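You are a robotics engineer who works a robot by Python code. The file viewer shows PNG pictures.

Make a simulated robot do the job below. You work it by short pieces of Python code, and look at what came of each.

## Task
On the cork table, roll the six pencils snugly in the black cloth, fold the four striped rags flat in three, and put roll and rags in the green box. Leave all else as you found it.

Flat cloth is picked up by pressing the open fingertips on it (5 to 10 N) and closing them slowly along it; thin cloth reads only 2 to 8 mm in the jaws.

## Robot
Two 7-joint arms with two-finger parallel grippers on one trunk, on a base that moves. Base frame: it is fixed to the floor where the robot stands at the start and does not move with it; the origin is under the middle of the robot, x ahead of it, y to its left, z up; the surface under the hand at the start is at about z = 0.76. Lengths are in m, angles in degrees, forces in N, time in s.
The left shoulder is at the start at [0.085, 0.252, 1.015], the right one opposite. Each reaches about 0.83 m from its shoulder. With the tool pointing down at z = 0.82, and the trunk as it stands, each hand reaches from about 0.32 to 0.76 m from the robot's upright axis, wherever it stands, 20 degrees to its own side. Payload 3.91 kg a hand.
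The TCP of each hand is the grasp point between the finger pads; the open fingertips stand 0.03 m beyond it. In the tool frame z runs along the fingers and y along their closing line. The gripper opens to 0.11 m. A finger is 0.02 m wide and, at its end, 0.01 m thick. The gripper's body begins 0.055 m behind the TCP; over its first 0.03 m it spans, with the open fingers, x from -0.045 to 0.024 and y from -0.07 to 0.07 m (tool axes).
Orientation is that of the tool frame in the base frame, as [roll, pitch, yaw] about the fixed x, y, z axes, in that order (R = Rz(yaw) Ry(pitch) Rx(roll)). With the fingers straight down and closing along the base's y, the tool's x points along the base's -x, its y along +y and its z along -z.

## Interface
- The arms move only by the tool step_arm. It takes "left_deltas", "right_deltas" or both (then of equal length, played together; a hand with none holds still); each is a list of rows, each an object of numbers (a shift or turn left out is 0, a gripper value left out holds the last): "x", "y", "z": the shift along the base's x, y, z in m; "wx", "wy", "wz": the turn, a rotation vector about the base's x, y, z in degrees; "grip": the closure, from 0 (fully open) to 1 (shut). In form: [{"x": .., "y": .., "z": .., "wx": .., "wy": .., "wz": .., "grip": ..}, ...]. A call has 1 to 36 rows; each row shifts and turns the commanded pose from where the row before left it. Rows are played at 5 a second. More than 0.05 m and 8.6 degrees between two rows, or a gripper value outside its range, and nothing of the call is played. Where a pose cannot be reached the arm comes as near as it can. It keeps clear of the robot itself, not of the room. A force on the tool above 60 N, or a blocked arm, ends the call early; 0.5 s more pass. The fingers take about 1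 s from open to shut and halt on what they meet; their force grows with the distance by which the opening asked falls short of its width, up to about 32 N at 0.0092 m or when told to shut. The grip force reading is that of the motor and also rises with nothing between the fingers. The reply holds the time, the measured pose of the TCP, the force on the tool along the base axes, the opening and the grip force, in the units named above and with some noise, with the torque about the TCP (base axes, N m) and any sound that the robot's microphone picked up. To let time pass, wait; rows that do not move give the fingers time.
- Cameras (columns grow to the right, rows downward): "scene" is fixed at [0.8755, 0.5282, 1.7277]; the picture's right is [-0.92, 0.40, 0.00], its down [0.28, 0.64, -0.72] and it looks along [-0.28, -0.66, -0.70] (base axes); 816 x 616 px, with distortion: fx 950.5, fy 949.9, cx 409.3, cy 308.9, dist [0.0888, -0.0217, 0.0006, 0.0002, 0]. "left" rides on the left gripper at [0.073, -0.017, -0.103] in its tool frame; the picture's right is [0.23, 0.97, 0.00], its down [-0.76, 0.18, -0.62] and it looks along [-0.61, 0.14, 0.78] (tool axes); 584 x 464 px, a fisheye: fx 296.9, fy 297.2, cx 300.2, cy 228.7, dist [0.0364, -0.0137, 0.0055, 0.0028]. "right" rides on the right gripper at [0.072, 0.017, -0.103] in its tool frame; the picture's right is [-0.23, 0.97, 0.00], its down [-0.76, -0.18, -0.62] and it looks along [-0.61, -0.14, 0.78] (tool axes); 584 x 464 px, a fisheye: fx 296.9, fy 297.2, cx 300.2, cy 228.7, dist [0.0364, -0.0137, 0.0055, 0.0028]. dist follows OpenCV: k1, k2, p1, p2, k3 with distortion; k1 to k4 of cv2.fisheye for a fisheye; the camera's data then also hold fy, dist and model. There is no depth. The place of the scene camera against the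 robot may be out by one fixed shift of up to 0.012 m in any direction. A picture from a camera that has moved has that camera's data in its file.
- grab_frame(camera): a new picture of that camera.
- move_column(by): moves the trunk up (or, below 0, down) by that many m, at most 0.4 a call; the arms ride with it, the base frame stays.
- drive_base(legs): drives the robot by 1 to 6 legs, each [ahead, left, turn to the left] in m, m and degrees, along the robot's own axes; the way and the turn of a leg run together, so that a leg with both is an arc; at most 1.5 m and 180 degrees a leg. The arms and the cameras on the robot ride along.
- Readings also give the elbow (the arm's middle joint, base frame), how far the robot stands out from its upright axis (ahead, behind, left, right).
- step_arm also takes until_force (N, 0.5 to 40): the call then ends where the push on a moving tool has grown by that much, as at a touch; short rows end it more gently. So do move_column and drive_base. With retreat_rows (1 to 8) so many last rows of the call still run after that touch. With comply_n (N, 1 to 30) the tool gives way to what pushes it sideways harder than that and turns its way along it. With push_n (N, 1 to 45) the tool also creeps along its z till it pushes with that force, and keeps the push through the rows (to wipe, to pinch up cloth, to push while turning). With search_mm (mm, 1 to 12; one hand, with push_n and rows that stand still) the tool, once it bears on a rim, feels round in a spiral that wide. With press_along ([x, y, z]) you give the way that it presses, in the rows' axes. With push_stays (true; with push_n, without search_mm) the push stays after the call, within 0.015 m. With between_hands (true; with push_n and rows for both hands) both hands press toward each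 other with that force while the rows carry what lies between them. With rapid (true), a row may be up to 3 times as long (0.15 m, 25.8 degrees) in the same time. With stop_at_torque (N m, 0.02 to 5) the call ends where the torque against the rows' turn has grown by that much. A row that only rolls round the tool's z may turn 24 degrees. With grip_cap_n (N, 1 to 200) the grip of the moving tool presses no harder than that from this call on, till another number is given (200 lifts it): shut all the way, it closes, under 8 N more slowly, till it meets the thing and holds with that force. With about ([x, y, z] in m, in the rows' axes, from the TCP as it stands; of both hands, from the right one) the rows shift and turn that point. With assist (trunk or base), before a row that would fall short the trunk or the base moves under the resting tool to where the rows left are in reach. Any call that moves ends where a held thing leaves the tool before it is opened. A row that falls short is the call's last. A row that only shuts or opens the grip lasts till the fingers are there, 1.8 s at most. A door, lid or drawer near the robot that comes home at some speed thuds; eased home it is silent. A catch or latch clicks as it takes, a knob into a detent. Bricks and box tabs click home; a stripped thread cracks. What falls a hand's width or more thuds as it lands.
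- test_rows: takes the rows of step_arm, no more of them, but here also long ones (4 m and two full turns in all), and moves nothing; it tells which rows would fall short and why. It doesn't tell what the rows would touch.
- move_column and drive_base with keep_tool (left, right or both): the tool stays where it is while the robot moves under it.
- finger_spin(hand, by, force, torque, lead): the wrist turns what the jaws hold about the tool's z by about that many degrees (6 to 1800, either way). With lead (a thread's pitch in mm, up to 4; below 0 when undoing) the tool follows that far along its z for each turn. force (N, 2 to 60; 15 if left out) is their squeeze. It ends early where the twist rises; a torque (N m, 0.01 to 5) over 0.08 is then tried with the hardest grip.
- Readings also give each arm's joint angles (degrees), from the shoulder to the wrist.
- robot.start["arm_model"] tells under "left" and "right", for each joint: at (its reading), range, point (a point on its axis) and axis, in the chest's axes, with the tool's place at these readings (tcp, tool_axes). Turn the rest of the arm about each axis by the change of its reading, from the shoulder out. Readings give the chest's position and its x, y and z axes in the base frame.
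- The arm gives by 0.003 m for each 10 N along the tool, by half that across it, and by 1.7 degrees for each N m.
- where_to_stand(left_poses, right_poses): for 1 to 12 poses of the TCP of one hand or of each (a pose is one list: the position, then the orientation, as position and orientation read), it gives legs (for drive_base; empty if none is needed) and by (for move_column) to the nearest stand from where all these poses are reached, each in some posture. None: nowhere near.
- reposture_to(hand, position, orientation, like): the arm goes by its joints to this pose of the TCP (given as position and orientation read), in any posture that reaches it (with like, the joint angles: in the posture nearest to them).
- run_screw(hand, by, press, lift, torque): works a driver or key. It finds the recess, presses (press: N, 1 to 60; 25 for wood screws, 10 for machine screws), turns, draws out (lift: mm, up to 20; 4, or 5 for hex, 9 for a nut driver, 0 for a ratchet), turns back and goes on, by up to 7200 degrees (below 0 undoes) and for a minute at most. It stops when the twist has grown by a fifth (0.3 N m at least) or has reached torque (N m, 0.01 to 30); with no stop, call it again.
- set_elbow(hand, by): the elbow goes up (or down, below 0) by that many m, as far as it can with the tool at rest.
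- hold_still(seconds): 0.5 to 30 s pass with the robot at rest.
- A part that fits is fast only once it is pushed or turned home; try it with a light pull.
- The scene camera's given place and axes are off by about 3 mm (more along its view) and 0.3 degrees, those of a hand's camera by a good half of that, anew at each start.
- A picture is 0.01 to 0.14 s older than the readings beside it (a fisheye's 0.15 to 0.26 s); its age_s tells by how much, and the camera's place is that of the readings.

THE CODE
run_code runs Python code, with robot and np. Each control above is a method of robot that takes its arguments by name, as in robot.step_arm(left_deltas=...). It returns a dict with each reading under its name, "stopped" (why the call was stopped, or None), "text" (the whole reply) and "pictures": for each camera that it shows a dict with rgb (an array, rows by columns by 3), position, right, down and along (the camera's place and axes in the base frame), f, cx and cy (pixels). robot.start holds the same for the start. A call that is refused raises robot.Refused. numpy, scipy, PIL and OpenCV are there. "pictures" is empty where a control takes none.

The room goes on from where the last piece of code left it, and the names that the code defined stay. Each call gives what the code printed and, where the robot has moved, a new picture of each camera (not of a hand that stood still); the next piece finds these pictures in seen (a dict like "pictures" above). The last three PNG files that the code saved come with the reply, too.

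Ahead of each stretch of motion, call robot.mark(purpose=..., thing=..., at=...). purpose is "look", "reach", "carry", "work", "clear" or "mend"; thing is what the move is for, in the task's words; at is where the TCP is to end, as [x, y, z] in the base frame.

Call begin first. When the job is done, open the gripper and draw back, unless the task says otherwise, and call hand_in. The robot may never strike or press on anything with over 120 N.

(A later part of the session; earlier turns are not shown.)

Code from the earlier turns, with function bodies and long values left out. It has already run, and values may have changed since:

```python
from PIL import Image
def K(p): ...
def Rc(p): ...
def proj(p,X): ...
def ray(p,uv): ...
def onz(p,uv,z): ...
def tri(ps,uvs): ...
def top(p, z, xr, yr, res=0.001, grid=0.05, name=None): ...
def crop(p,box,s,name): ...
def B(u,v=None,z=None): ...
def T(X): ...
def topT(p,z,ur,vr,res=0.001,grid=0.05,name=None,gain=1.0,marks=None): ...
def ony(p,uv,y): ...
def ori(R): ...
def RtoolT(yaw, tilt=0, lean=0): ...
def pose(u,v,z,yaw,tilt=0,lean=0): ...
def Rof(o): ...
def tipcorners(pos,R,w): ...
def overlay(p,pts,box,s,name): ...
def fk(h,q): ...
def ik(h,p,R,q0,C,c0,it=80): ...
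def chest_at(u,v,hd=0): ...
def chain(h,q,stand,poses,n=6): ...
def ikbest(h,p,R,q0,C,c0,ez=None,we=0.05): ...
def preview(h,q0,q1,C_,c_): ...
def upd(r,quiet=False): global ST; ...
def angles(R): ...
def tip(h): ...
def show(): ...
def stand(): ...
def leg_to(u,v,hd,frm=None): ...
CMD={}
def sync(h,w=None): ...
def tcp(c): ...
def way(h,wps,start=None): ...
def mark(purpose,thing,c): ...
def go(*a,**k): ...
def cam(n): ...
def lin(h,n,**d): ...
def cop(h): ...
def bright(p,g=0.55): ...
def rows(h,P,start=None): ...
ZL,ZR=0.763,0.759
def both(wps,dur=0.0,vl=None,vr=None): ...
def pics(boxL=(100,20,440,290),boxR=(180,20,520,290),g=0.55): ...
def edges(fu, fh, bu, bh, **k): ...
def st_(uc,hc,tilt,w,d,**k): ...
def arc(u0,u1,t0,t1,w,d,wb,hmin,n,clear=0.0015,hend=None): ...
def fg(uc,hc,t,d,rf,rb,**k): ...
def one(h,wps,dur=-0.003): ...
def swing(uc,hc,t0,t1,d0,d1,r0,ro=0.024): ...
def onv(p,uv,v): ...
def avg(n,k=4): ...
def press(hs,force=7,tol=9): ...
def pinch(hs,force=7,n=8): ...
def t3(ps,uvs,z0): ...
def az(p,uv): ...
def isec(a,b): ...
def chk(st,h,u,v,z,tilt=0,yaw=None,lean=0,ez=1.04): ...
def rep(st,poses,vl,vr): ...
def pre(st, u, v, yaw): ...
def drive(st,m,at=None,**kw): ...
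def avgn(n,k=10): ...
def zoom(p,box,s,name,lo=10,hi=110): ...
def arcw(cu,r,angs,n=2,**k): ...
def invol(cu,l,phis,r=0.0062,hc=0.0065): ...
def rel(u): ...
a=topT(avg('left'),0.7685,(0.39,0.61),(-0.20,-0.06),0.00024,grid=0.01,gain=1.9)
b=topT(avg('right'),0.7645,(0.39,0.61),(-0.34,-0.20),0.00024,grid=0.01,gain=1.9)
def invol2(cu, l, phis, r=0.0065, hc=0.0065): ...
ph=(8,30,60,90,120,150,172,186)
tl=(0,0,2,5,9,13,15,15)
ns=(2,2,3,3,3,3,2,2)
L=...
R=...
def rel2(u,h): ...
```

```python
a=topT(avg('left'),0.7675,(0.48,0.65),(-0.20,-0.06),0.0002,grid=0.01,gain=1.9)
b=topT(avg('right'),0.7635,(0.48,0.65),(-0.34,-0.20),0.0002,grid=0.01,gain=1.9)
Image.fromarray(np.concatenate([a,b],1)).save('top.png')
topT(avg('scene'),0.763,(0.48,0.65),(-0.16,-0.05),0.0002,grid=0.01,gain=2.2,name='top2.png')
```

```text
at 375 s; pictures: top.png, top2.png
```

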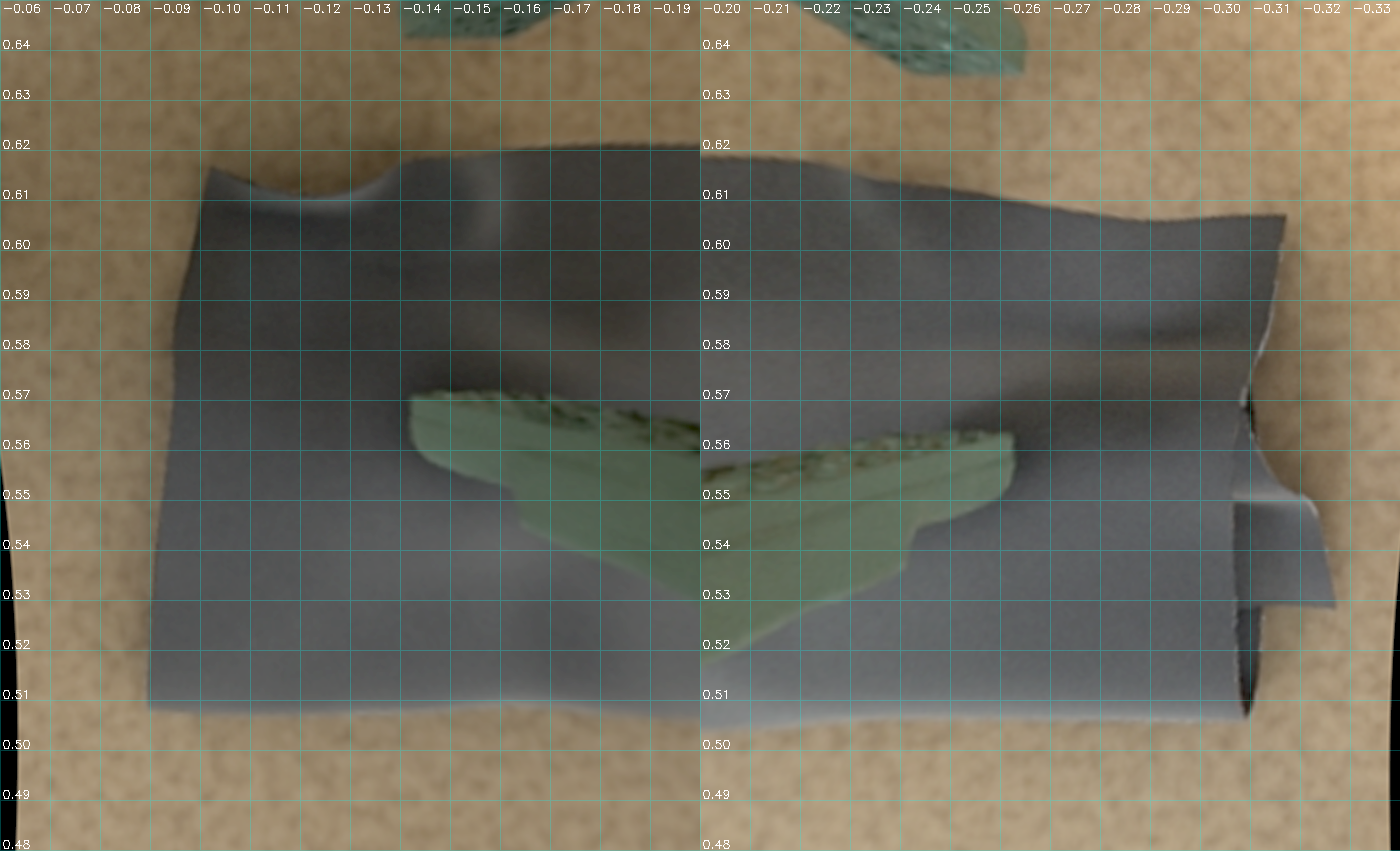

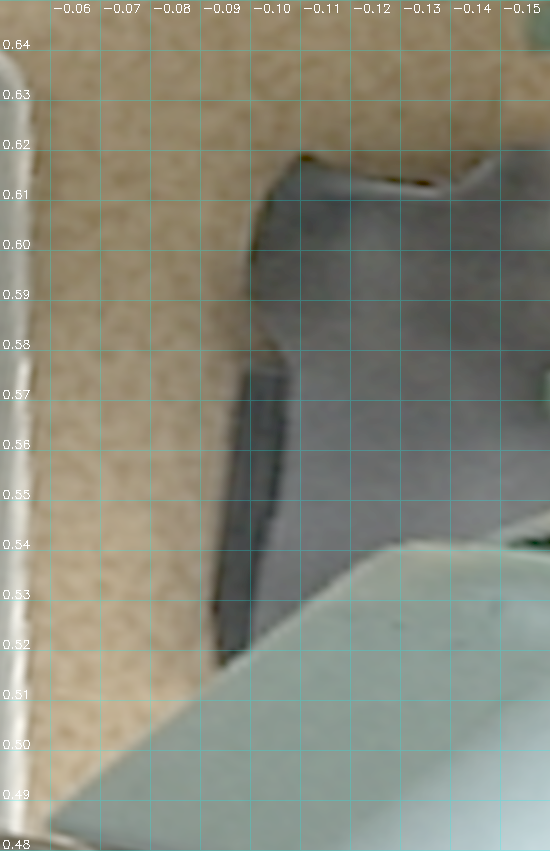

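```python
for h in ('left','right'): sync(h)
W=[dict(u=0.585,h=0.033,tilt=2,w=0.070,n=2),dict(u=0.543,h=0.028,tilt=0.5,w=0.076,n=4),dict(h=0.0032,n=5),dict(n=1)]
go(**both(W,dur=-0.001),m=('reach','pencil roll'))
W=[dict(u=0.5415,w=0.066,n=3),dict(u=0.528,w=0.038,h=0.003,n=12),dict(n=2)]
go(**both(W,dur=-0.001),m=('work','pencil roll'),grip_cap_n=5)
pics((130,20,450,290),(150,20,470,290))
```

```text
t=377.4 left tip [ 0.543  -0.141   0.7659] err [ 0.   0.3 -0.3] ang [89.9 -0.2  0.2] w 0.0741 gf 0.0 F [-0.1  0.1 -0.3] q [120  14 -90  98  85 -90  -7]
 t=377.4 right tip [ 0.5426 -0.2614  0.7627] err [0.6 0.1 0.5] ang [-89.7   0.3   0.5] w 0.0754 gf 0.1 F [ 0.1  0.  -0.1] q [123  33 -94 110  88 -86 -13]
 t=382.0 left tip [ 0.5287 -0.141   0.7665] err [0.7 0.3 0.5] ang [90.  -0.4  0.1] w 0.0367 gf 0.6 F [ 0.3 -0.4  0. ] q [120  15 -90 101  85 -90  -4]
 t=382.0 right tip [ 0.5279 -0.2616  0.763 ] err [ 0.9 -0.   1. ] ang [-89.7   0.1   0.5] w 0.0380 gf 0.2 F [ 0.6 -0.3  0.1] q [124  34 -95 113  88 -85 -10]
at 382 s; pictures: scene, right, left, hands.png
```

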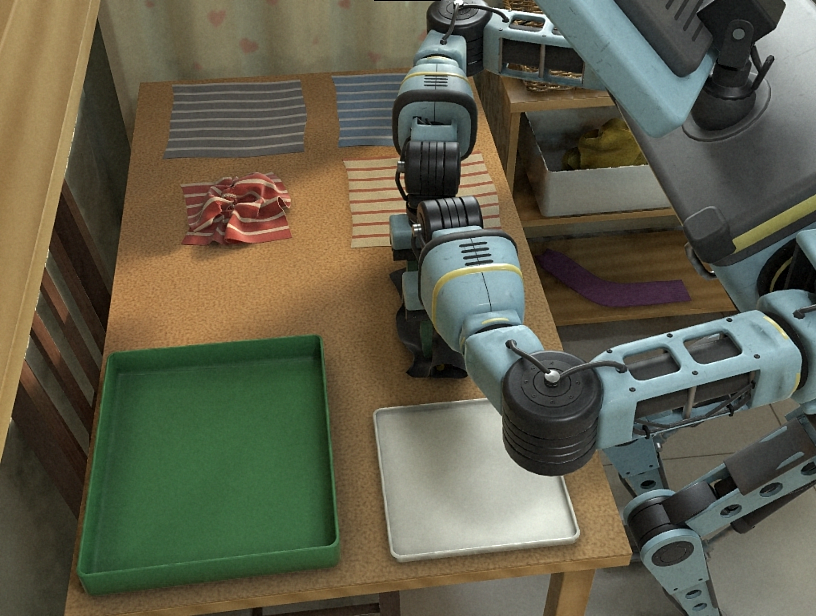

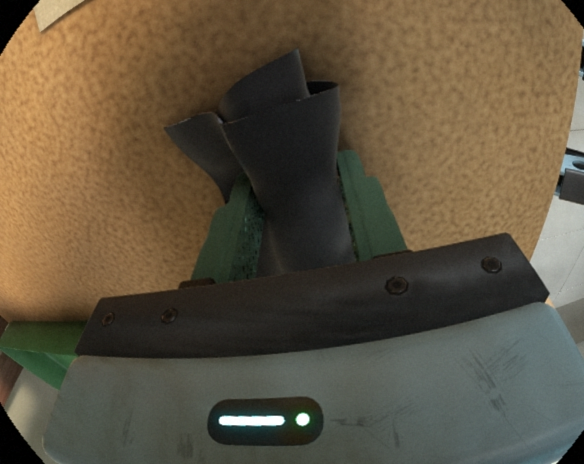

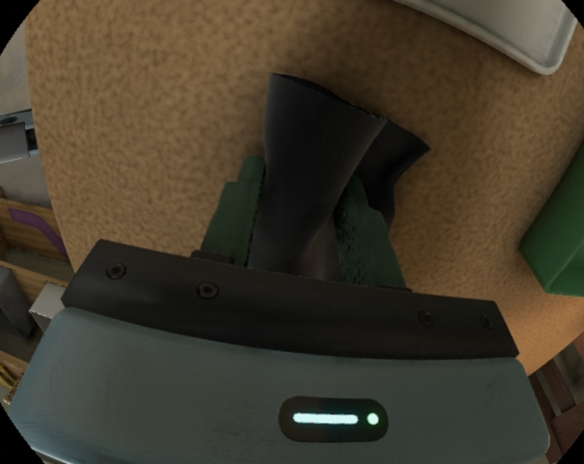

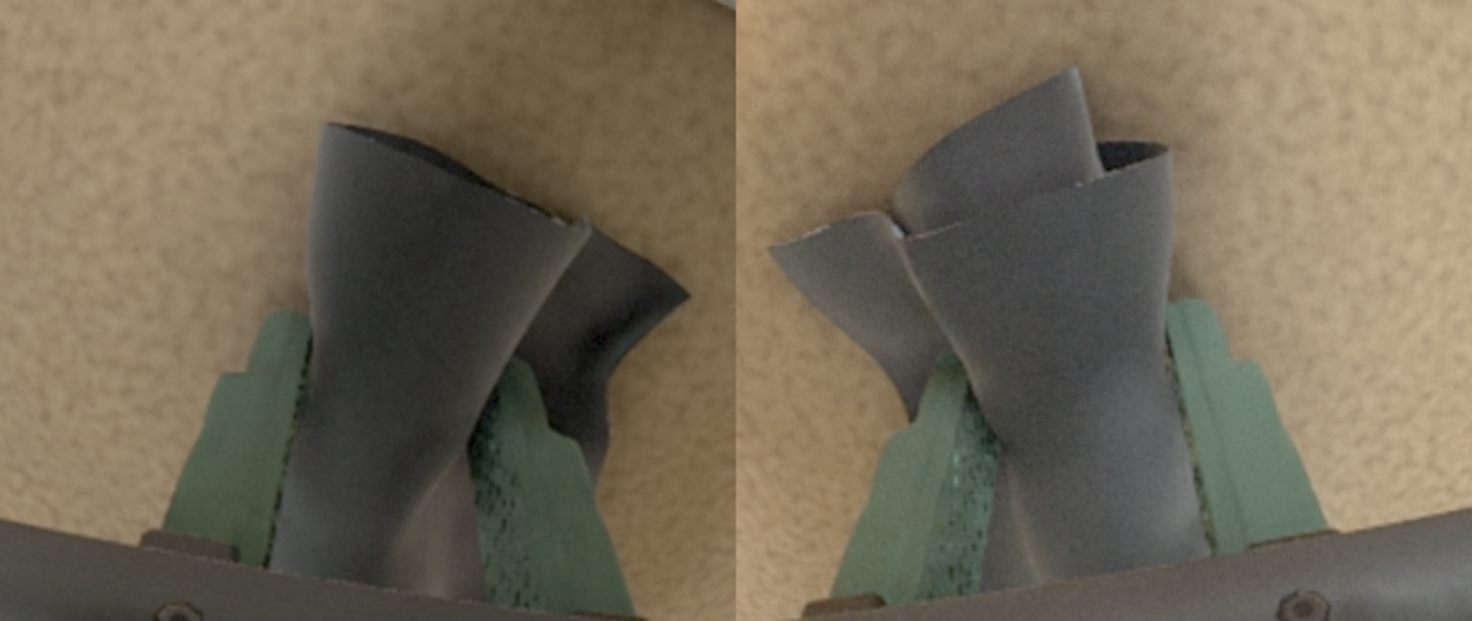

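```python
W=[dict(u=0.5215,w=0.016,n=8),dict(n=2)]
go(**both(W,dur=-0.001),m=('work','pencil roll'),grip_cap_n=4)
pics((130,20,450,290),(150,20,470,290))
a=topT(avg('left'),0.763,(0.48,0.62),(-0.20,-0.06),0.0002,grid=0.01,gain=1.9)
b=topT(avg('right'),0.759,(0.48,0.62),(-0.34,-0.20),0.0002,grid=0.01,gain=1.9)
Image.fromarray(np.concatenate([a,b],1)).save('top.png')
```

```text
t=384.9 left tip [ 0.5222 -0.1408  0.7664] err [0.7 0.5 0.4] ang [90.  -0.1  0.1] w 0.0231 gf 3.6 F [ 0.4 -0.2  0.6] q [120  15 -90 102  85 -90  -3]
 t=384.9 right tip [ 0.5211 -0.2613  0.7633] err [0.6 0.2 1.3] ang [-89.5  -0.1   0.6] w 0.0234 gf 5.4 F [0.  0.  2.3] q [124  34 -95 115  87 -85  -9]
at 386 s; pictures: scene, right, left, hands.png, top.png
```

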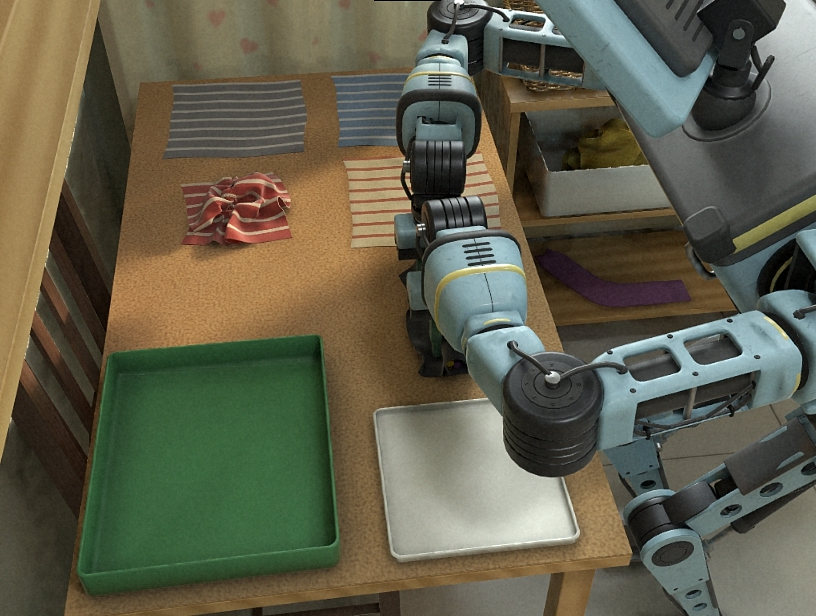

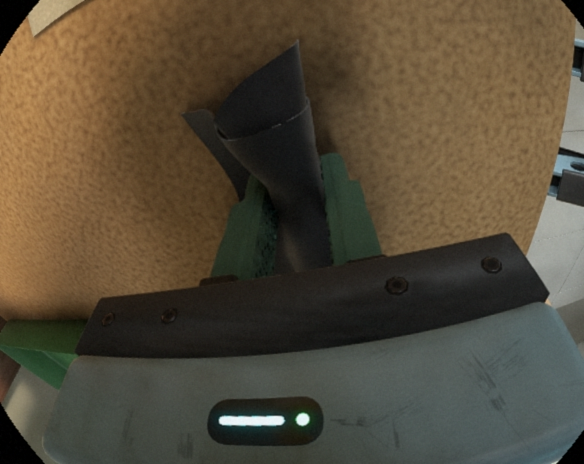

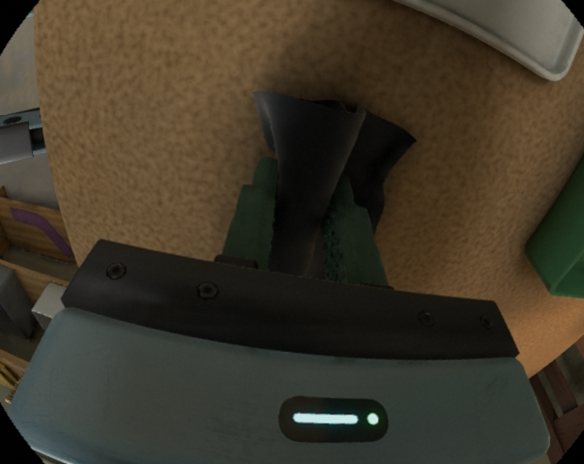

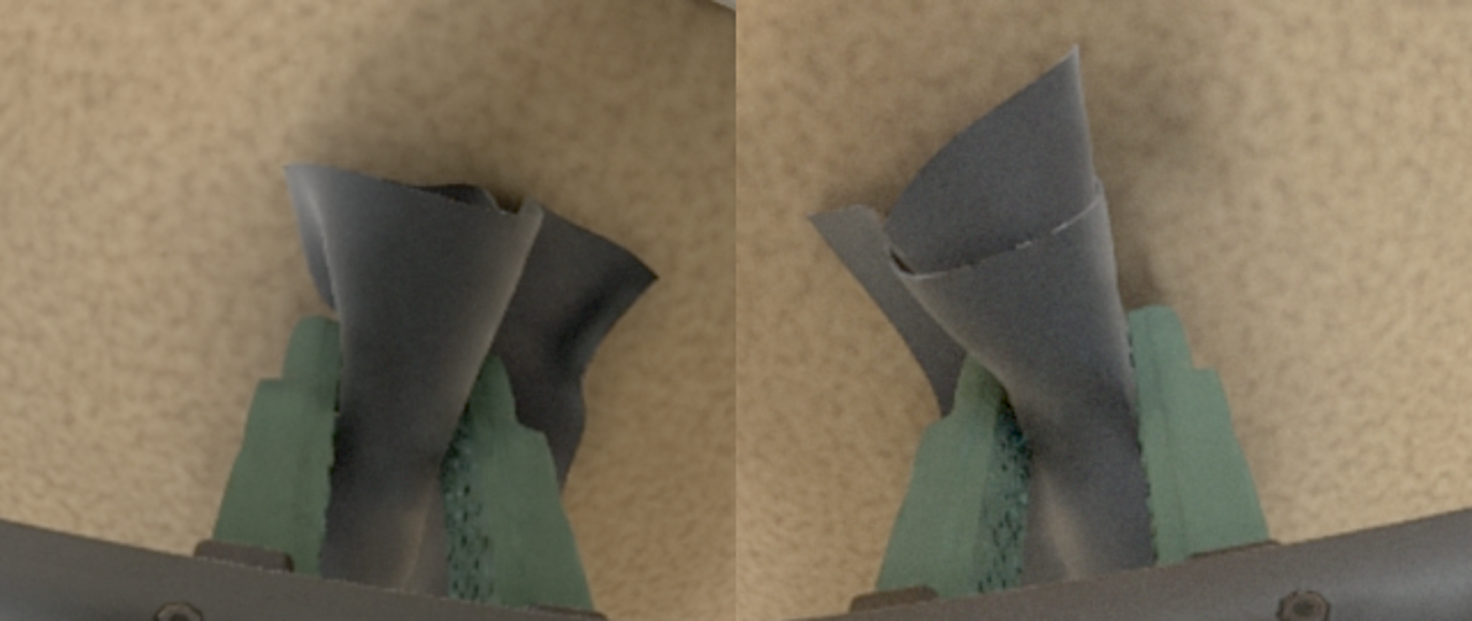

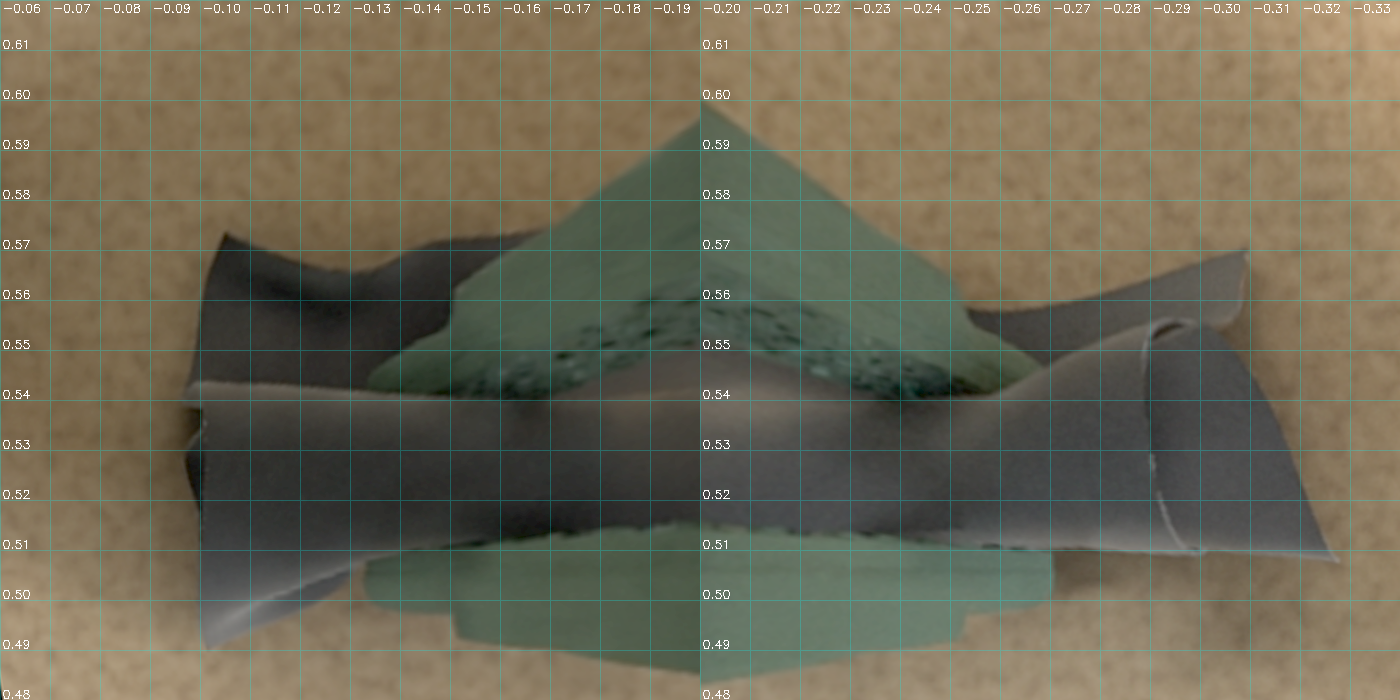

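```python
import inspect
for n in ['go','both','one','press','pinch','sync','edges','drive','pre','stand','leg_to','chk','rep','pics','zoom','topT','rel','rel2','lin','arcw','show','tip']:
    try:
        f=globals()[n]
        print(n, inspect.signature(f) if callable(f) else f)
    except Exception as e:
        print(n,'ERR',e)
print(CMD)
show()
ps=cam('scene'); pl=cam('left'); pr=cam('right')
from PIL import Image
Image.fromarray(ps['rgb']).save('s.png')
Image.fromarray(np.hstack([bright(pl,0.5) if not isinstance(bright(pl,0.5),dict) else bright(pl,0.5)['rgb'],bright(pr,0.5) if not isinstance(bright(pr,0.5),dict) else bright(pr,0.5)['rgb']]).astype(np.uint8)).save('h.png')
```

```text
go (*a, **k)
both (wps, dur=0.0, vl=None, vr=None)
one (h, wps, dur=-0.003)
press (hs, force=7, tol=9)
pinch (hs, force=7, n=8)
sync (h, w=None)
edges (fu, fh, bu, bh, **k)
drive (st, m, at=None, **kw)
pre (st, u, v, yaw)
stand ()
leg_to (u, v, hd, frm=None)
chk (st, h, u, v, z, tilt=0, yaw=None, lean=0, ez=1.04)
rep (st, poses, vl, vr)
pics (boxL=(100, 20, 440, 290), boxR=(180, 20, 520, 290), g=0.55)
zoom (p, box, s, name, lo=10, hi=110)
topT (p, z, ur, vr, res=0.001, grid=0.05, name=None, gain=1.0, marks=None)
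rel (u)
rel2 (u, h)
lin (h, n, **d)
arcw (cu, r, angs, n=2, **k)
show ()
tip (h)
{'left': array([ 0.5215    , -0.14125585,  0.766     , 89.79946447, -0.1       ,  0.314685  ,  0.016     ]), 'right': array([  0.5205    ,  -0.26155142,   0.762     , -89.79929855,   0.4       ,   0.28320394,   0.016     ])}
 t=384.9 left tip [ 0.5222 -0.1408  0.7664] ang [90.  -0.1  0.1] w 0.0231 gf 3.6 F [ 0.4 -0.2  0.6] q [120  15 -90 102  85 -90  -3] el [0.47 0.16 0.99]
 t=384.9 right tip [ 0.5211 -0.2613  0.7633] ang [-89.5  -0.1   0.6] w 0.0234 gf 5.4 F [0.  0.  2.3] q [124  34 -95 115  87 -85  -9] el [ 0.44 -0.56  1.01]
at 386 s; pictures: s.png, h.png
```

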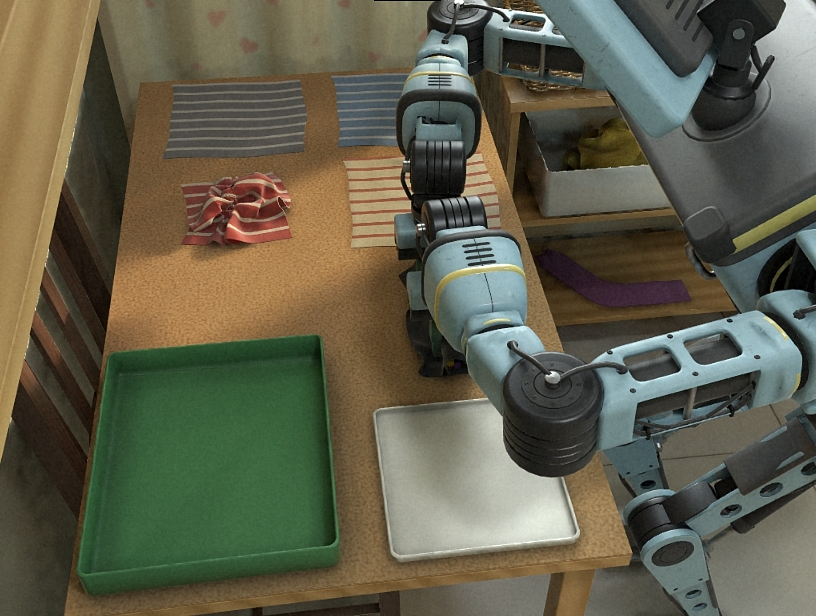

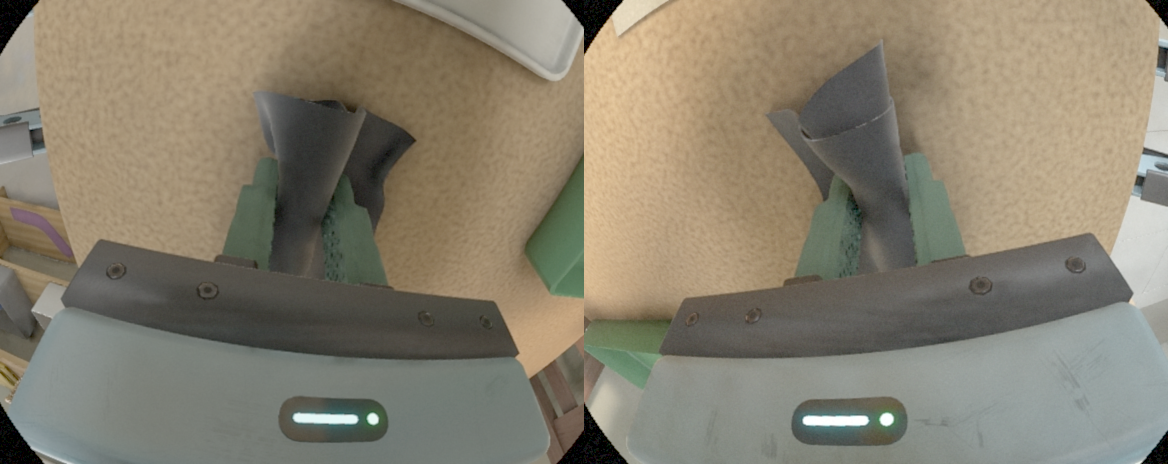

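```python
import dis
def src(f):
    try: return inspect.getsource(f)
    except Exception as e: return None
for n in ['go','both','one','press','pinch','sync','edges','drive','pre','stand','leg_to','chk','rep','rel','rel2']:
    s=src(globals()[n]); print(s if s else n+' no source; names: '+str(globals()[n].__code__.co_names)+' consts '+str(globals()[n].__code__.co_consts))
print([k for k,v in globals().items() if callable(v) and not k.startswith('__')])
```

```text
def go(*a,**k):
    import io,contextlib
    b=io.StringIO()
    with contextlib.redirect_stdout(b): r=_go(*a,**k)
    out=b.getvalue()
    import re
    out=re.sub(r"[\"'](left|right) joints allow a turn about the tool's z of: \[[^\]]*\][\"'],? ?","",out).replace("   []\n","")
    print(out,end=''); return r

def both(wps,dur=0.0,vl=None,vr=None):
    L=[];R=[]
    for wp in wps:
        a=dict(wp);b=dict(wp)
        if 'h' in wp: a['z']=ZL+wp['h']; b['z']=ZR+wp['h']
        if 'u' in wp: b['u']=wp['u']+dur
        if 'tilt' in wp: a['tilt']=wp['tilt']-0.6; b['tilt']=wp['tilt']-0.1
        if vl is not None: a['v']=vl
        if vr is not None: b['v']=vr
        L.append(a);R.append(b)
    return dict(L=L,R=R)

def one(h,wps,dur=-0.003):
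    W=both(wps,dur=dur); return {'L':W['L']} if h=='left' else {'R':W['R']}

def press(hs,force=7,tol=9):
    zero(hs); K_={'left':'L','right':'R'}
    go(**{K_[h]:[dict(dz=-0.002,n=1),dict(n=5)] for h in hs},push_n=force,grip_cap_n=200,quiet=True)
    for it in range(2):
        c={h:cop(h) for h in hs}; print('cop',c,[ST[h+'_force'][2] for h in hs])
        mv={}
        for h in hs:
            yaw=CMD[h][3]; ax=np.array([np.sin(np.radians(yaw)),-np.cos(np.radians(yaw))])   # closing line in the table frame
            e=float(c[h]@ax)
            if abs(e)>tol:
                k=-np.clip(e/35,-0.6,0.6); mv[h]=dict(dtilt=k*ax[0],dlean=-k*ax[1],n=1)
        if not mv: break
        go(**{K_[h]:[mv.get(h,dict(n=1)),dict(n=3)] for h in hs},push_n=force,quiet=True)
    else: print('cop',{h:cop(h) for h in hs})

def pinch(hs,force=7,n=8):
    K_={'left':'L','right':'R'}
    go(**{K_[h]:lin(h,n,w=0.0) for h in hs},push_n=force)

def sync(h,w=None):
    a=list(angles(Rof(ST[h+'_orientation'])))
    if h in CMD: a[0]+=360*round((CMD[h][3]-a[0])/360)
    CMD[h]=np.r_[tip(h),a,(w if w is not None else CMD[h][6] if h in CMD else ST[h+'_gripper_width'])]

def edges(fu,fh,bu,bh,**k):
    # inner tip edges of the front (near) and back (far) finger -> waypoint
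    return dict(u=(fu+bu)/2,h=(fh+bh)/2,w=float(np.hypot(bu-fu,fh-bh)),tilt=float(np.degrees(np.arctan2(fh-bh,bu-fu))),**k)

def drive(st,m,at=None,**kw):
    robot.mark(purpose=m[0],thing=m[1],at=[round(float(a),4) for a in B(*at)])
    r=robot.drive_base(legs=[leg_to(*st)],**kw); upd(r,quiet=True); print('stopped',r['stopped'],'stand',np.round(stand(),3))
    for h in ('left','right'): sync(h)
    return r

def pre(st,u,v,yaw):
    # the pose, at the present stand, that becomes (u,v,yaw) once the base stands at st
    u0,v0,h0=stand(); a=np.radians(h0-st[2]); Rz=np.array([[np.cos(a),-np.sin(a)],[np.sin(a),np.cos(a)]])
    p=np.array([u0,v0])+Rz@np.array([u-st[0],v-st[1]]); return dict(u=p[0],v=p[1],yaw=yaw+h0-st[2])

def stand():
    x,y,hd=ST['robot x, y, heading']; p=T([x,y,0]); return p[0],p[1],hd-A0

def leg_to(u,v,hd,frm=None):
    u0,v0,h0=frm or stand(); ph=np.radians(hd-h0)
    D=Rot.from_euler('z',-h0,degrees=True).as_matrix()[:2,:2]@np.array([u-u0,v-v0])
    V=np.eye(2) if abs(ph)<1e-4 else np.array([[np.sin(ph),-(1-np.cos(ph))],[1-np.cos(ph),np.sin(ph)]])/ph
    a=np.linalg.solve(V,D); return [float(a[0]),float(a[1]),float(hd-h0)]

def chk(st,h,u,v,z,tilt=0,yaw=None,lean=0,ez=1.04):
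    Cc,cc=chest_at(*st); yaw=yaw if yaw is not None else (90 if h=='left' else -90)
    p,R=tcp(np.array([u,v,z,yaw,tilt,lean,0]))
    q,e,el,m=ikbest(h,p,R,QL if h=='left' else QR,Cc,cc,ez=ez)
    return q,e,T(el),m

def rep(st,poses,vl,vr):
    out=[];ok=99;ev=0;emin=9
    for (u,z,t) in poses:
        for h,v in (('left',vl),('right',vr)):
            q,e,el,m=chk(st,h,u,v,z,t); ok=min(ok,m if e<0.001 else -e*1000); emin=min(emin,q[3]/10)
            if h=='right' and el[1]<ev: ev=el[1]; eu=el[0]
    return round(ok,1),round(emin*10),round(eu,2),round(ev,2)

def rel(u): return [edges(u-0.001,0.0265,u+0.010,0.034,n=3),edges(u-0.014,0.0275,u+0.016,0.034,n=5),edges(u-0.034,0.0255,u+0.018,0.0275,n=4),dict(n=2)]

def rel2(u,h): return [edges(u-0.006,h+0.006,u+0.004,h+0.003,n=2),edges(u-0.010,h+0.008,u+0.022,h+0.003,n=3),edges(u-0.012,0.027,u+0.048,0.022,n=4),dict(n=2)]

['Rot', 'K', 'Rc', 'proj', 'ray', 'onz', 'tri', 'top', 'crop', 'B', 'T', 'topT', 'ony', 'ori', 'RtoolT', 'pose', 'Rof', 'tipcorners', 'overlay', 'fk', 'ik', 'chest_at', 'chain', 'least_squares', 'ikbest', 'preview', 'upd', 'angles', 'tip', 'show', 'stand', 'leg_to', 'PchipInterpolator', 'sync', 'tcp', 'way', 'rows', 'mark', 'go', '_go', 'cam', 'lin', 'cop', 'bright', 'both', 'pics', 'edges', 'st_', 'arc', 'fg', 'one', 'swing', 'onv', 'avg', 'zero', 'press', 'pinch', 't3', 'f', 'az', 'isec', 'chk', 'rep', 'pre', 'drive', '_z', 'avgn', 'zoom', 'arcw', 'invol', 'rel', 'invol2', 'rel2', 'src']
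at 386 s; pictures: none, as the robot has not moved
```

```python
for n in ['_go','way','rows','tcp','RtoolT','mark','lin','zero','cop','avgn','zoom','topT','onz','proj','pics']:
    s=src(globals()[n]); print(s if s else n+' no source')
pS=avgn('scene',6); zoom(pS,(390,300,510,400),8,'s.png',lo=5,hi=110)
```

```text
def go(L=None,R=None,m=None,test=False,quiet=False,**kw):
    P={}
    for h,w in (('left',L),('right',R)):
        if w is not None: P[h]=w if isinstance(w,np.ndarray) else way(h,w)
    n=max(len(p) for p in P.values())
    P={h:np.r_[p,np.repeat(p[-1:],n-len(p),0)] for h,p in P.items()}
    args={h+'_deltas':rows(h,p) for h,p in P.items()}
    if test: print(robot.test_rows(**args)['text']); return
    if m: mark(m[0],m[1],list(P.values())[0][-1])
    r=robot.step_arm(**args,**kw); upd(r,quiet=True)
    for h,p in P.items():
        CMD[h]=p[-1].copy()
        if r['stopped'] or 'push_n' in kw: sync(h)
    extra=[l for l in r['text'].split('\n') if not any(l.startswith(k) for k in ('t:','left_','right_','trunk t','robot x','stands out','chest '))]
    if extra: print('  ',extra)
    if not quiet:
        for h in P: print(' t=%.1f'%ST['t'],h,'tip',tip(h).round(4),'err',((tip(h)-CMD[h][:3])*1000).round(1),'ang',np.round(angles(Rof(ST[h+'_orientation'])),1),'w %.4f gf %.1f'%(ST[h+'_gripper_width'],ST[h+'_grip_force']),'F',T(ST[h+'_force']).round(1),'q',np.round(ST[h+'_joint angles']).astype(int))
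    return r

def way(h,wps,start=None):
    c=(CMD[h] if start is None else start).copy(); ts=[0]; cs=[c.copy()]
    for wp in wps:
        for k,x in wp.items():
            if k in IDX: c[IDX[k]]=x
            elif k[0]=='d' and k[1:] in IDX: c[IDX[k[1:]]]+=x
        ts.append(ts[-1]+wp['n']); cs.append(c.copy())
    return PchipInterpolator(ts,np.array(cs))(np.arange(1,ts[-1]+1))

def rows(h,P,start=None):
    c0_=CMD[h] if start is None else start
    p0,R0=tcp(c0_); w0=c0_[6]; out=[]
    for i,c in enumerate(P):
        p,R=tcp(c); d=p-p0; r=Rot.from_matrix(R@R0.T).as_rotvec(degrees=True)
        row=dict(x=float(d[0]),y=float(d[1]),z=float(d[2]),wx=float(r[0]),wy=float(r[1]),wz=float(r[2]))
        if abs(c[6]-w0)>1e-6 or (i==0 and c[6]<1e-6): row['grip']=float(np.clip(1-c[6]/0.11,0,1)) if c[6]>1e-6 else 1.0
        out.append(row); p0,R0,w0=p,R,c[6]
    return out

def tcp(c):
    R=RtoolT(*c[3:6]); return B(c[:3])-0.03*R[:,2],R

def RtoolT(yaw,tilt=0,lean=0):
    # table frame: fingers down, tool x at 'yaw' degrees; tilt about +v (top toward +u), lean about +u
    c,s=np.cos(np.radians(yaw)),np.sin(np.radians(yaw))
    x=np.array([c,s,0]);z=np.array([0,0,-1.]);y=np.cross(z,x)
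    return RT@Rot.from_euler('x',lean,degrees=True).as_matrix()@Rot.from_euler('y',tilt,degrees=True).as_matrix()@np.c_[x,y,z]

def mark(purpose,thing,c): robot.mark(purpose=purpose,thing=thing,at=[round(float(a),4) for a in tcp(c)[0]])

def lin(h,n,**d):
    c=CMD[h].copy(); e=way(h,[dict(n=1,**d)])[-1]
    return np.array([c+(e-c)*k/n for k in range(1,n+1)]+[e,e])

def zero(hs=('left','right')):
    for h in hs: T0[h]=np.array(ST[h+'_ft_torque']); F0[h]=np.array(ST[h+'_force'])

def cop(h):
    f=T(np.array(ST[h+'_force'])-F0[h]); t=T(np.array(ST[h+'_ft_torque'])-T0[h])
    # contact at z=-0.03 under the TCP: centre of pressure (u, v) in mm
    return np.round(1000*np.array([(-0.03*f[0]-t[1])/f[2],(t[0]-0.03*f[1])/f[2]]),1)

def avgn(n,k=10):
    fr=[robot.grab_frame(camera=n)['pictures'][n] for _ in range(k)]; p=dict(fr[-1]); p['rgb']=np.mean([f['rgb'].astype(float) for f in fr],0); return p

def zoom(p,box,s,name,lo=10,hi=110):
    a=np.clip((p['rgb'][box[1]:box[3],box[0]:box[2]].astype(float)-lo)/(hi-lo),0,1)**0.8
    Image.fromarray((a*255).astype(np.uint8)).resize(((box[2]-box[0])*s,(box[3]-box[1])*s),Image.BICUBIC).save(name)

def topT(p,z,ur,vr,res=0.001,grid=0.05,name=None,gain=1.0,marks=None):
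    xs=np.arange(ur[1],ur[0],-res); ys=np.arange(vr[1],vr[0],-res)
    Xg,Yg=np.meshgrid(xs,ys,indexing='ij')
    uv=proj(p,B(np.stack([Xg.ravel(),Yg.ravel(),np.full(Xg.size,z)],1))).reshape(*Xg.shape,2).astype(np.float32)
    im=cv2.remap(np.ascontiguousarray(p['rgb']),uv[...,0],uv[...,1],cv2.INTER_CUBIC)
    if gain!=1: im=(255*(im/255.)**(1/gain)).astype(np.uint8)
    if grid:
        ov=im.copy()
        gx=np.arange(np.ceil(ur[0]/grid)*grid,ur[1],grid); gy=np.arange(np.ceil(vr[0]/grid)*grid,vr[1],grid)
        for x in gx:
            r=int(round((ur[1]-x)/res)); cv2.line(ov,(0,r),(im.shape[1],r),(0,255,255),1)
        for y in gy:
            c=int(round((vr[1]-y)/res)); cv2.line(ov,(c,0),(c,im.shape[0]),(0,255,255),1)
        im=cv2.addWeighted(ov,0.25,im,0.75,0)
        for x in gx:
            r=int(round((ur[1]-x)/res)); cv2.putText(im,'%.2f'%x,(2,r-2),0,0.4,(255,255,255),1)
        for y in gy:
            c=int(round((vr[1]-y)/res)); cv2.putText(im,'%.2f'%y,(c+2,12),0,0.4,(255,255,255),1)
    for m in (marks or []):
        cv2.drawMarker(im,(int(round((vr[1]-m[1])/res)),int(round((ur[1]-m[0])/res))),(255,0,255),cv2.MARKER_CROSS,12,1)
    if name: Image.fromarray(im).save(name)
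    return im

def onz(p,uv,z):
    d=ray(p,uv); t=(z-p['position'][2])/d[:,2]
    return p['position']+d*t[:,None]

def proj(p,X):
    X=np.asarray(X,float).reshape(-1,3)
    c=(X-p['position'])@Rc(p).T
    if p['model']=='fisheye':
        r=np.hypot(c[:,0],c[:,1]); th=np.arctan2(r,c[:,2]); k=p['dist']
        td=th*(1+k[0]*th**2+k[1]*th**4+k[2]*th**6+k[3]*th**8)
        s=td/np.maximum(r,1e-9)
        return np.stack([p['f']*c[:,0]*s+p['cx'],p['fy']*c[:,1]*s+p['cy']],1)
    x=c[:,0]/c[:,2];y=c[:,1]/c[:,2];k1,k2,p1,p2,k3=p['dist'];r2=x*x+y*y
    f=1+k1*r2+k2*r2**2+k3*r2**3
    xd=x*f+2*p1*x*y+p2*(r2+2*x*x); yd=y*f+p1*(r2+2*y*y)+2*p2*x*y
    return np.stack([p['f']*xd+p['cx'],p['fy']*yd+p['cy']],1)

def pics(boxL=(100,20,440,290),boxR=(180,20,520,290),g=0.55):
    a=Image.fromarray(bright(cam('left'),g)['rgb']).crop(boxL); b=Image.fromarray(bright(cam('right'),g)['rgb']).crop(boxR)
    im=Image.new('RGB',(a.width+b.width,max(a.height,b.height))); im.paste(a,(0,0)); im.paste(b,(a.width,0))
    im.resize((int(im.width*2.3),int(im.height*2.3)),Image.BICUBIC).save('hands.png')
at 386 s; pictures: s.png
```

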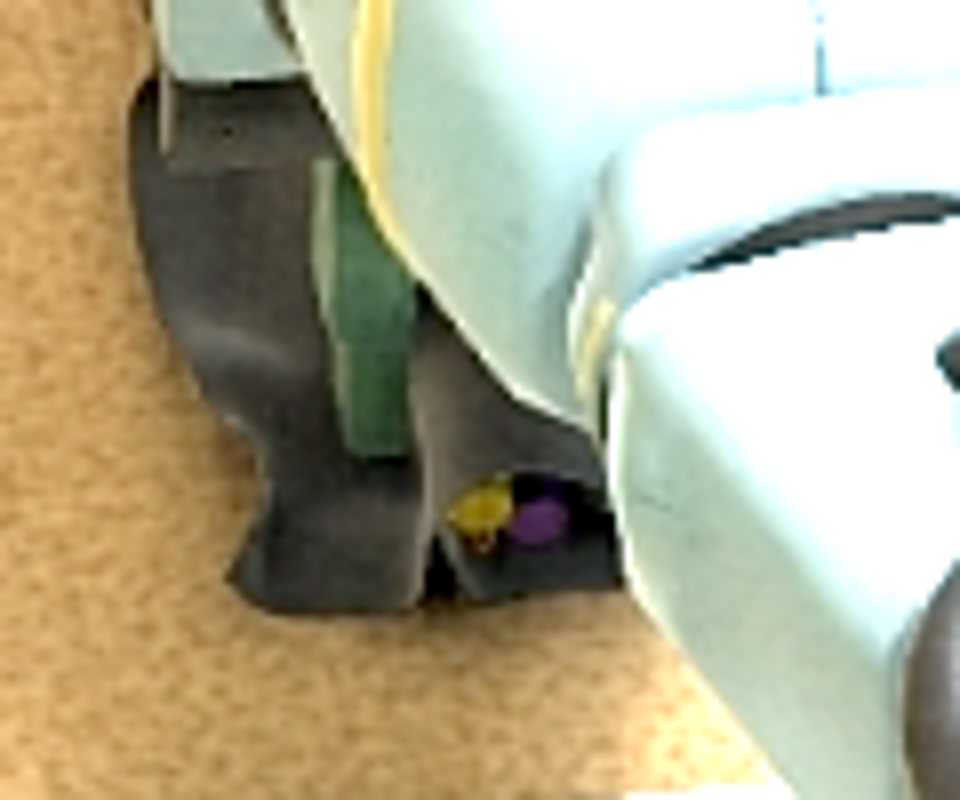

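```python
W=both([dict(u=0.528,h=0.022,tilt=6,n=3),dict(u=0.533,h=0.046,tilt=17,n=4),dict(n=2)],dur=-0.001)
go(**W,test=True)
r=go(**W,m=('work','roll the pencils in the black cloth'))
pS=avgn('scene',6); zoom(pS,(370,280,510,400),7,'s.png',lo=5,hi=130)
pics()
```

```text
every row is in reach
 t=388.5 left tip [ 0.5333 -0.1414  0.8088] err [ 0.3 -0.1 -0.2] ang [90.  16.3  0.3] w 0.0211 gf 1.7 F [ 0.5 -0.1 -0.4] q [122  12 -85  86 102 -99 -15]
 t=388.5 right tip [ 0.5325 -0.2616  0.8052] err [ 0.5 -0.1  0.2] ang [-89.7  16.5   0.5] w 0.0218 gf 2.0 F [-0.2  0.1 -0.5] q [125  30 -90  98 106 -96 -21]
at 391 s; pictures: scene, right, left, s.png, hands.png
```

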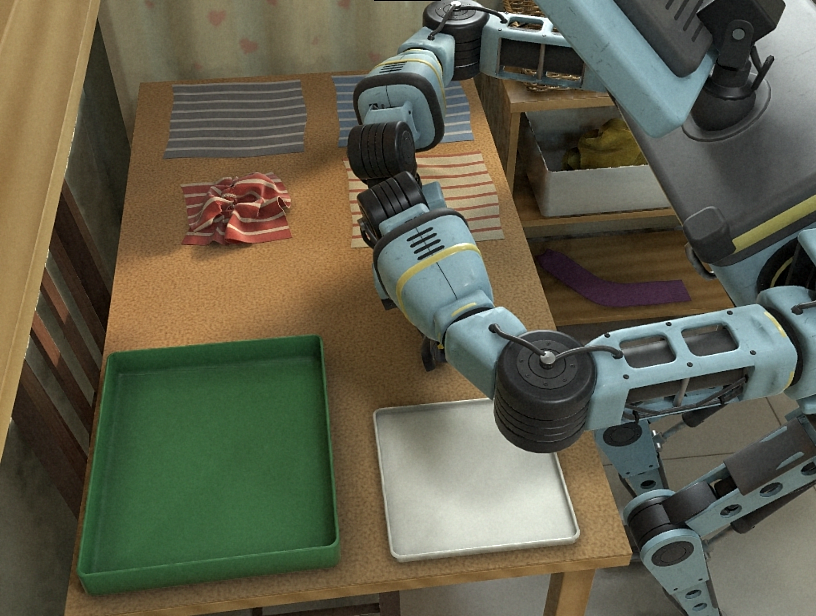

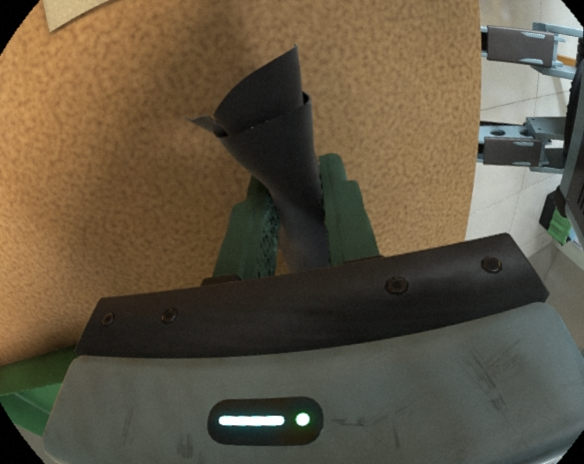

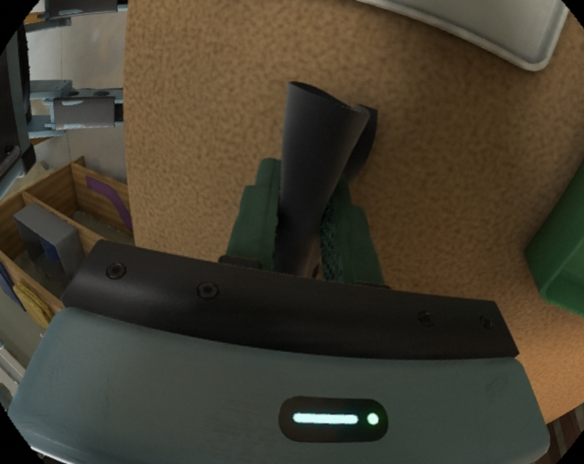

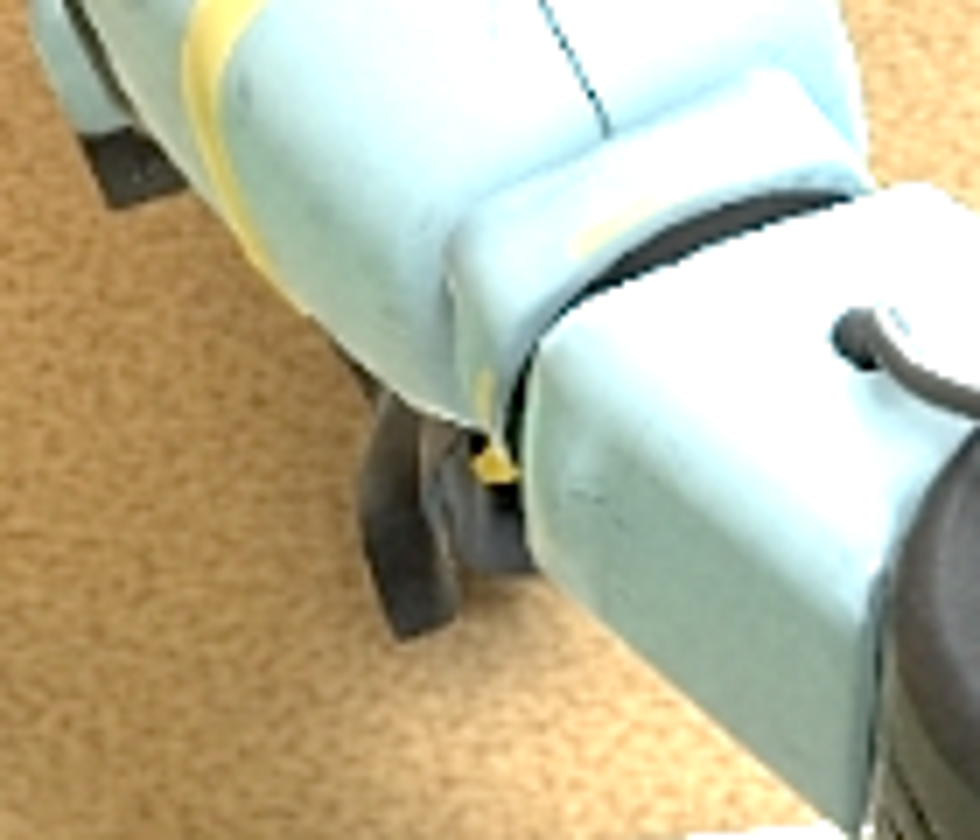

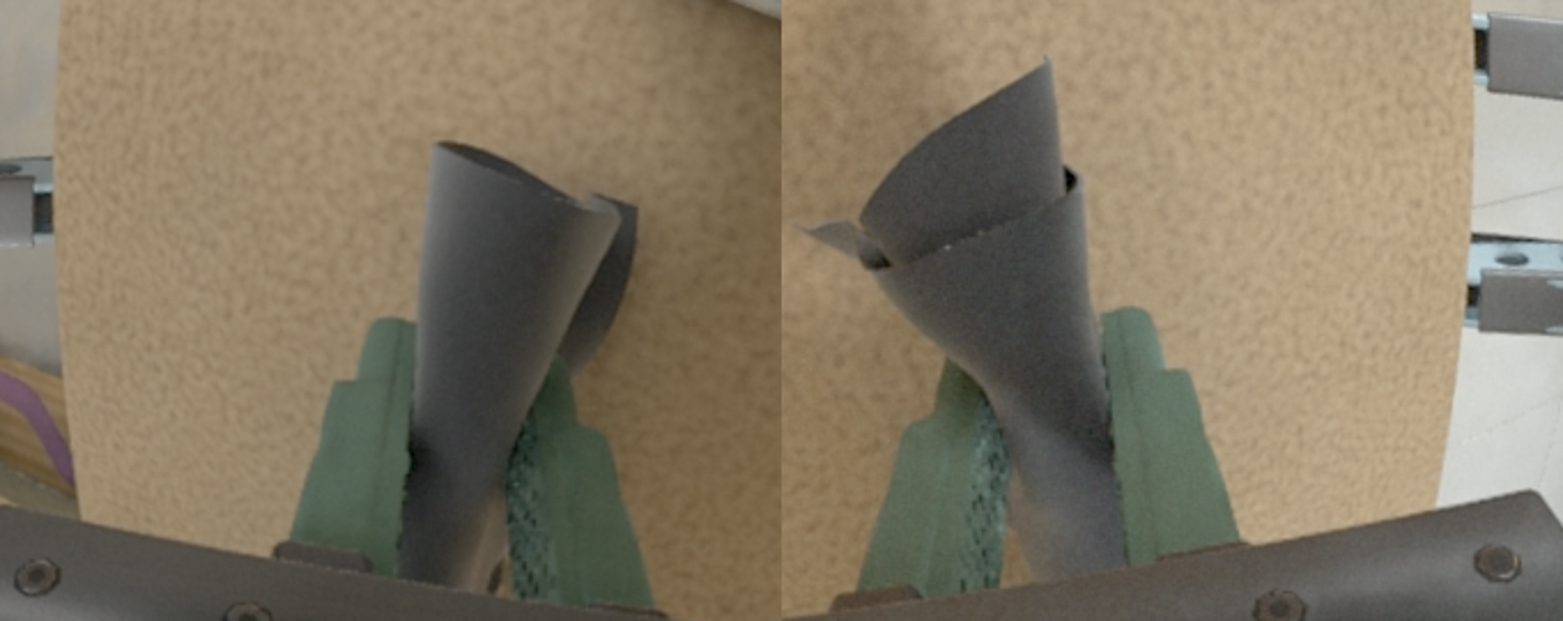

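```python
pL=avgn('left',5); pR=avgn('right',5)
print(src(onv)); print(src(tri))
for nm,px in (('tail tip',(370+400/7,280+640/7)),('tail tip2',(370+455/7,280+620/7)),('bulge',(370+358/7,280+520/7)),('bottom',(370+490/7,280+572/7)),('yellow',(370+492/7,280+465/7))):
    print(nm,[onv(pS,[px],v).round(4) for v in (-0.098,-0.11)])
try:
    print(T(tri([pS,pL],[(370+400/7,280+640/7),(100+637/2.3,20+207/2.3)])))
except Exception as e: print(e)
zoom(pL,(230,50,430,300),4,'l.png',lo=5,hi=110); zoom(pR,(170,30,370,280),4,'r.png',lo=5,hi=130)
```

```text
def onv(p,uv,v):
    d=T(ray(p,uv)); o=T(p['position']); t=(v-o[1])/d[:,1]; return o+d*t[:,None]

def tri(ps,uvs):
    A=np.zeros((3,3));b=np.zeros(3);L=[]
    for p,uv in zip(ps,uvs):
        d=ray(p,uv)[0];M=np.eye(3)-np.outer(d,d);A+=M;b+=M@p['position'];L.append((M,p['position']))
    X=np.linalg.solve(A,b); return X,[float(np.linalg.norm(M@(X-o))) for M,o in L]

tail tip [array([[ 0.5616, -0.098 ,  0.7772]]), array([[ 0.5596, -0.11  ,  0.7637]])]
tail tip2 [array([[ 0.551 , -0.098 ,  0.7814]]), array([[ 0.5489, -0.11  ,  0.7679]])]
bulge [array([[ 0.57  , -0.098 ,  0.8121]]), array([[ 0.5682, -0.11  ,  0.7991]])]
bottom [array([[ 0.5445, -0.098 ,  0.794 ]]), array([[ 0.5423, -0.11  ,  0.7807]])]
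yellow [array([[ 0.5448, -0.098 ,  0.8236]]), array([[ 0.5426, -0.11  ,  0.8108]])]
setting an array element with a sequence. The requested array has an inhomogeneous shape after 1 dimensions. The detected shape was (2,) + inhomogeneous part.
at 394 s; pictures: l.png, r.png
```

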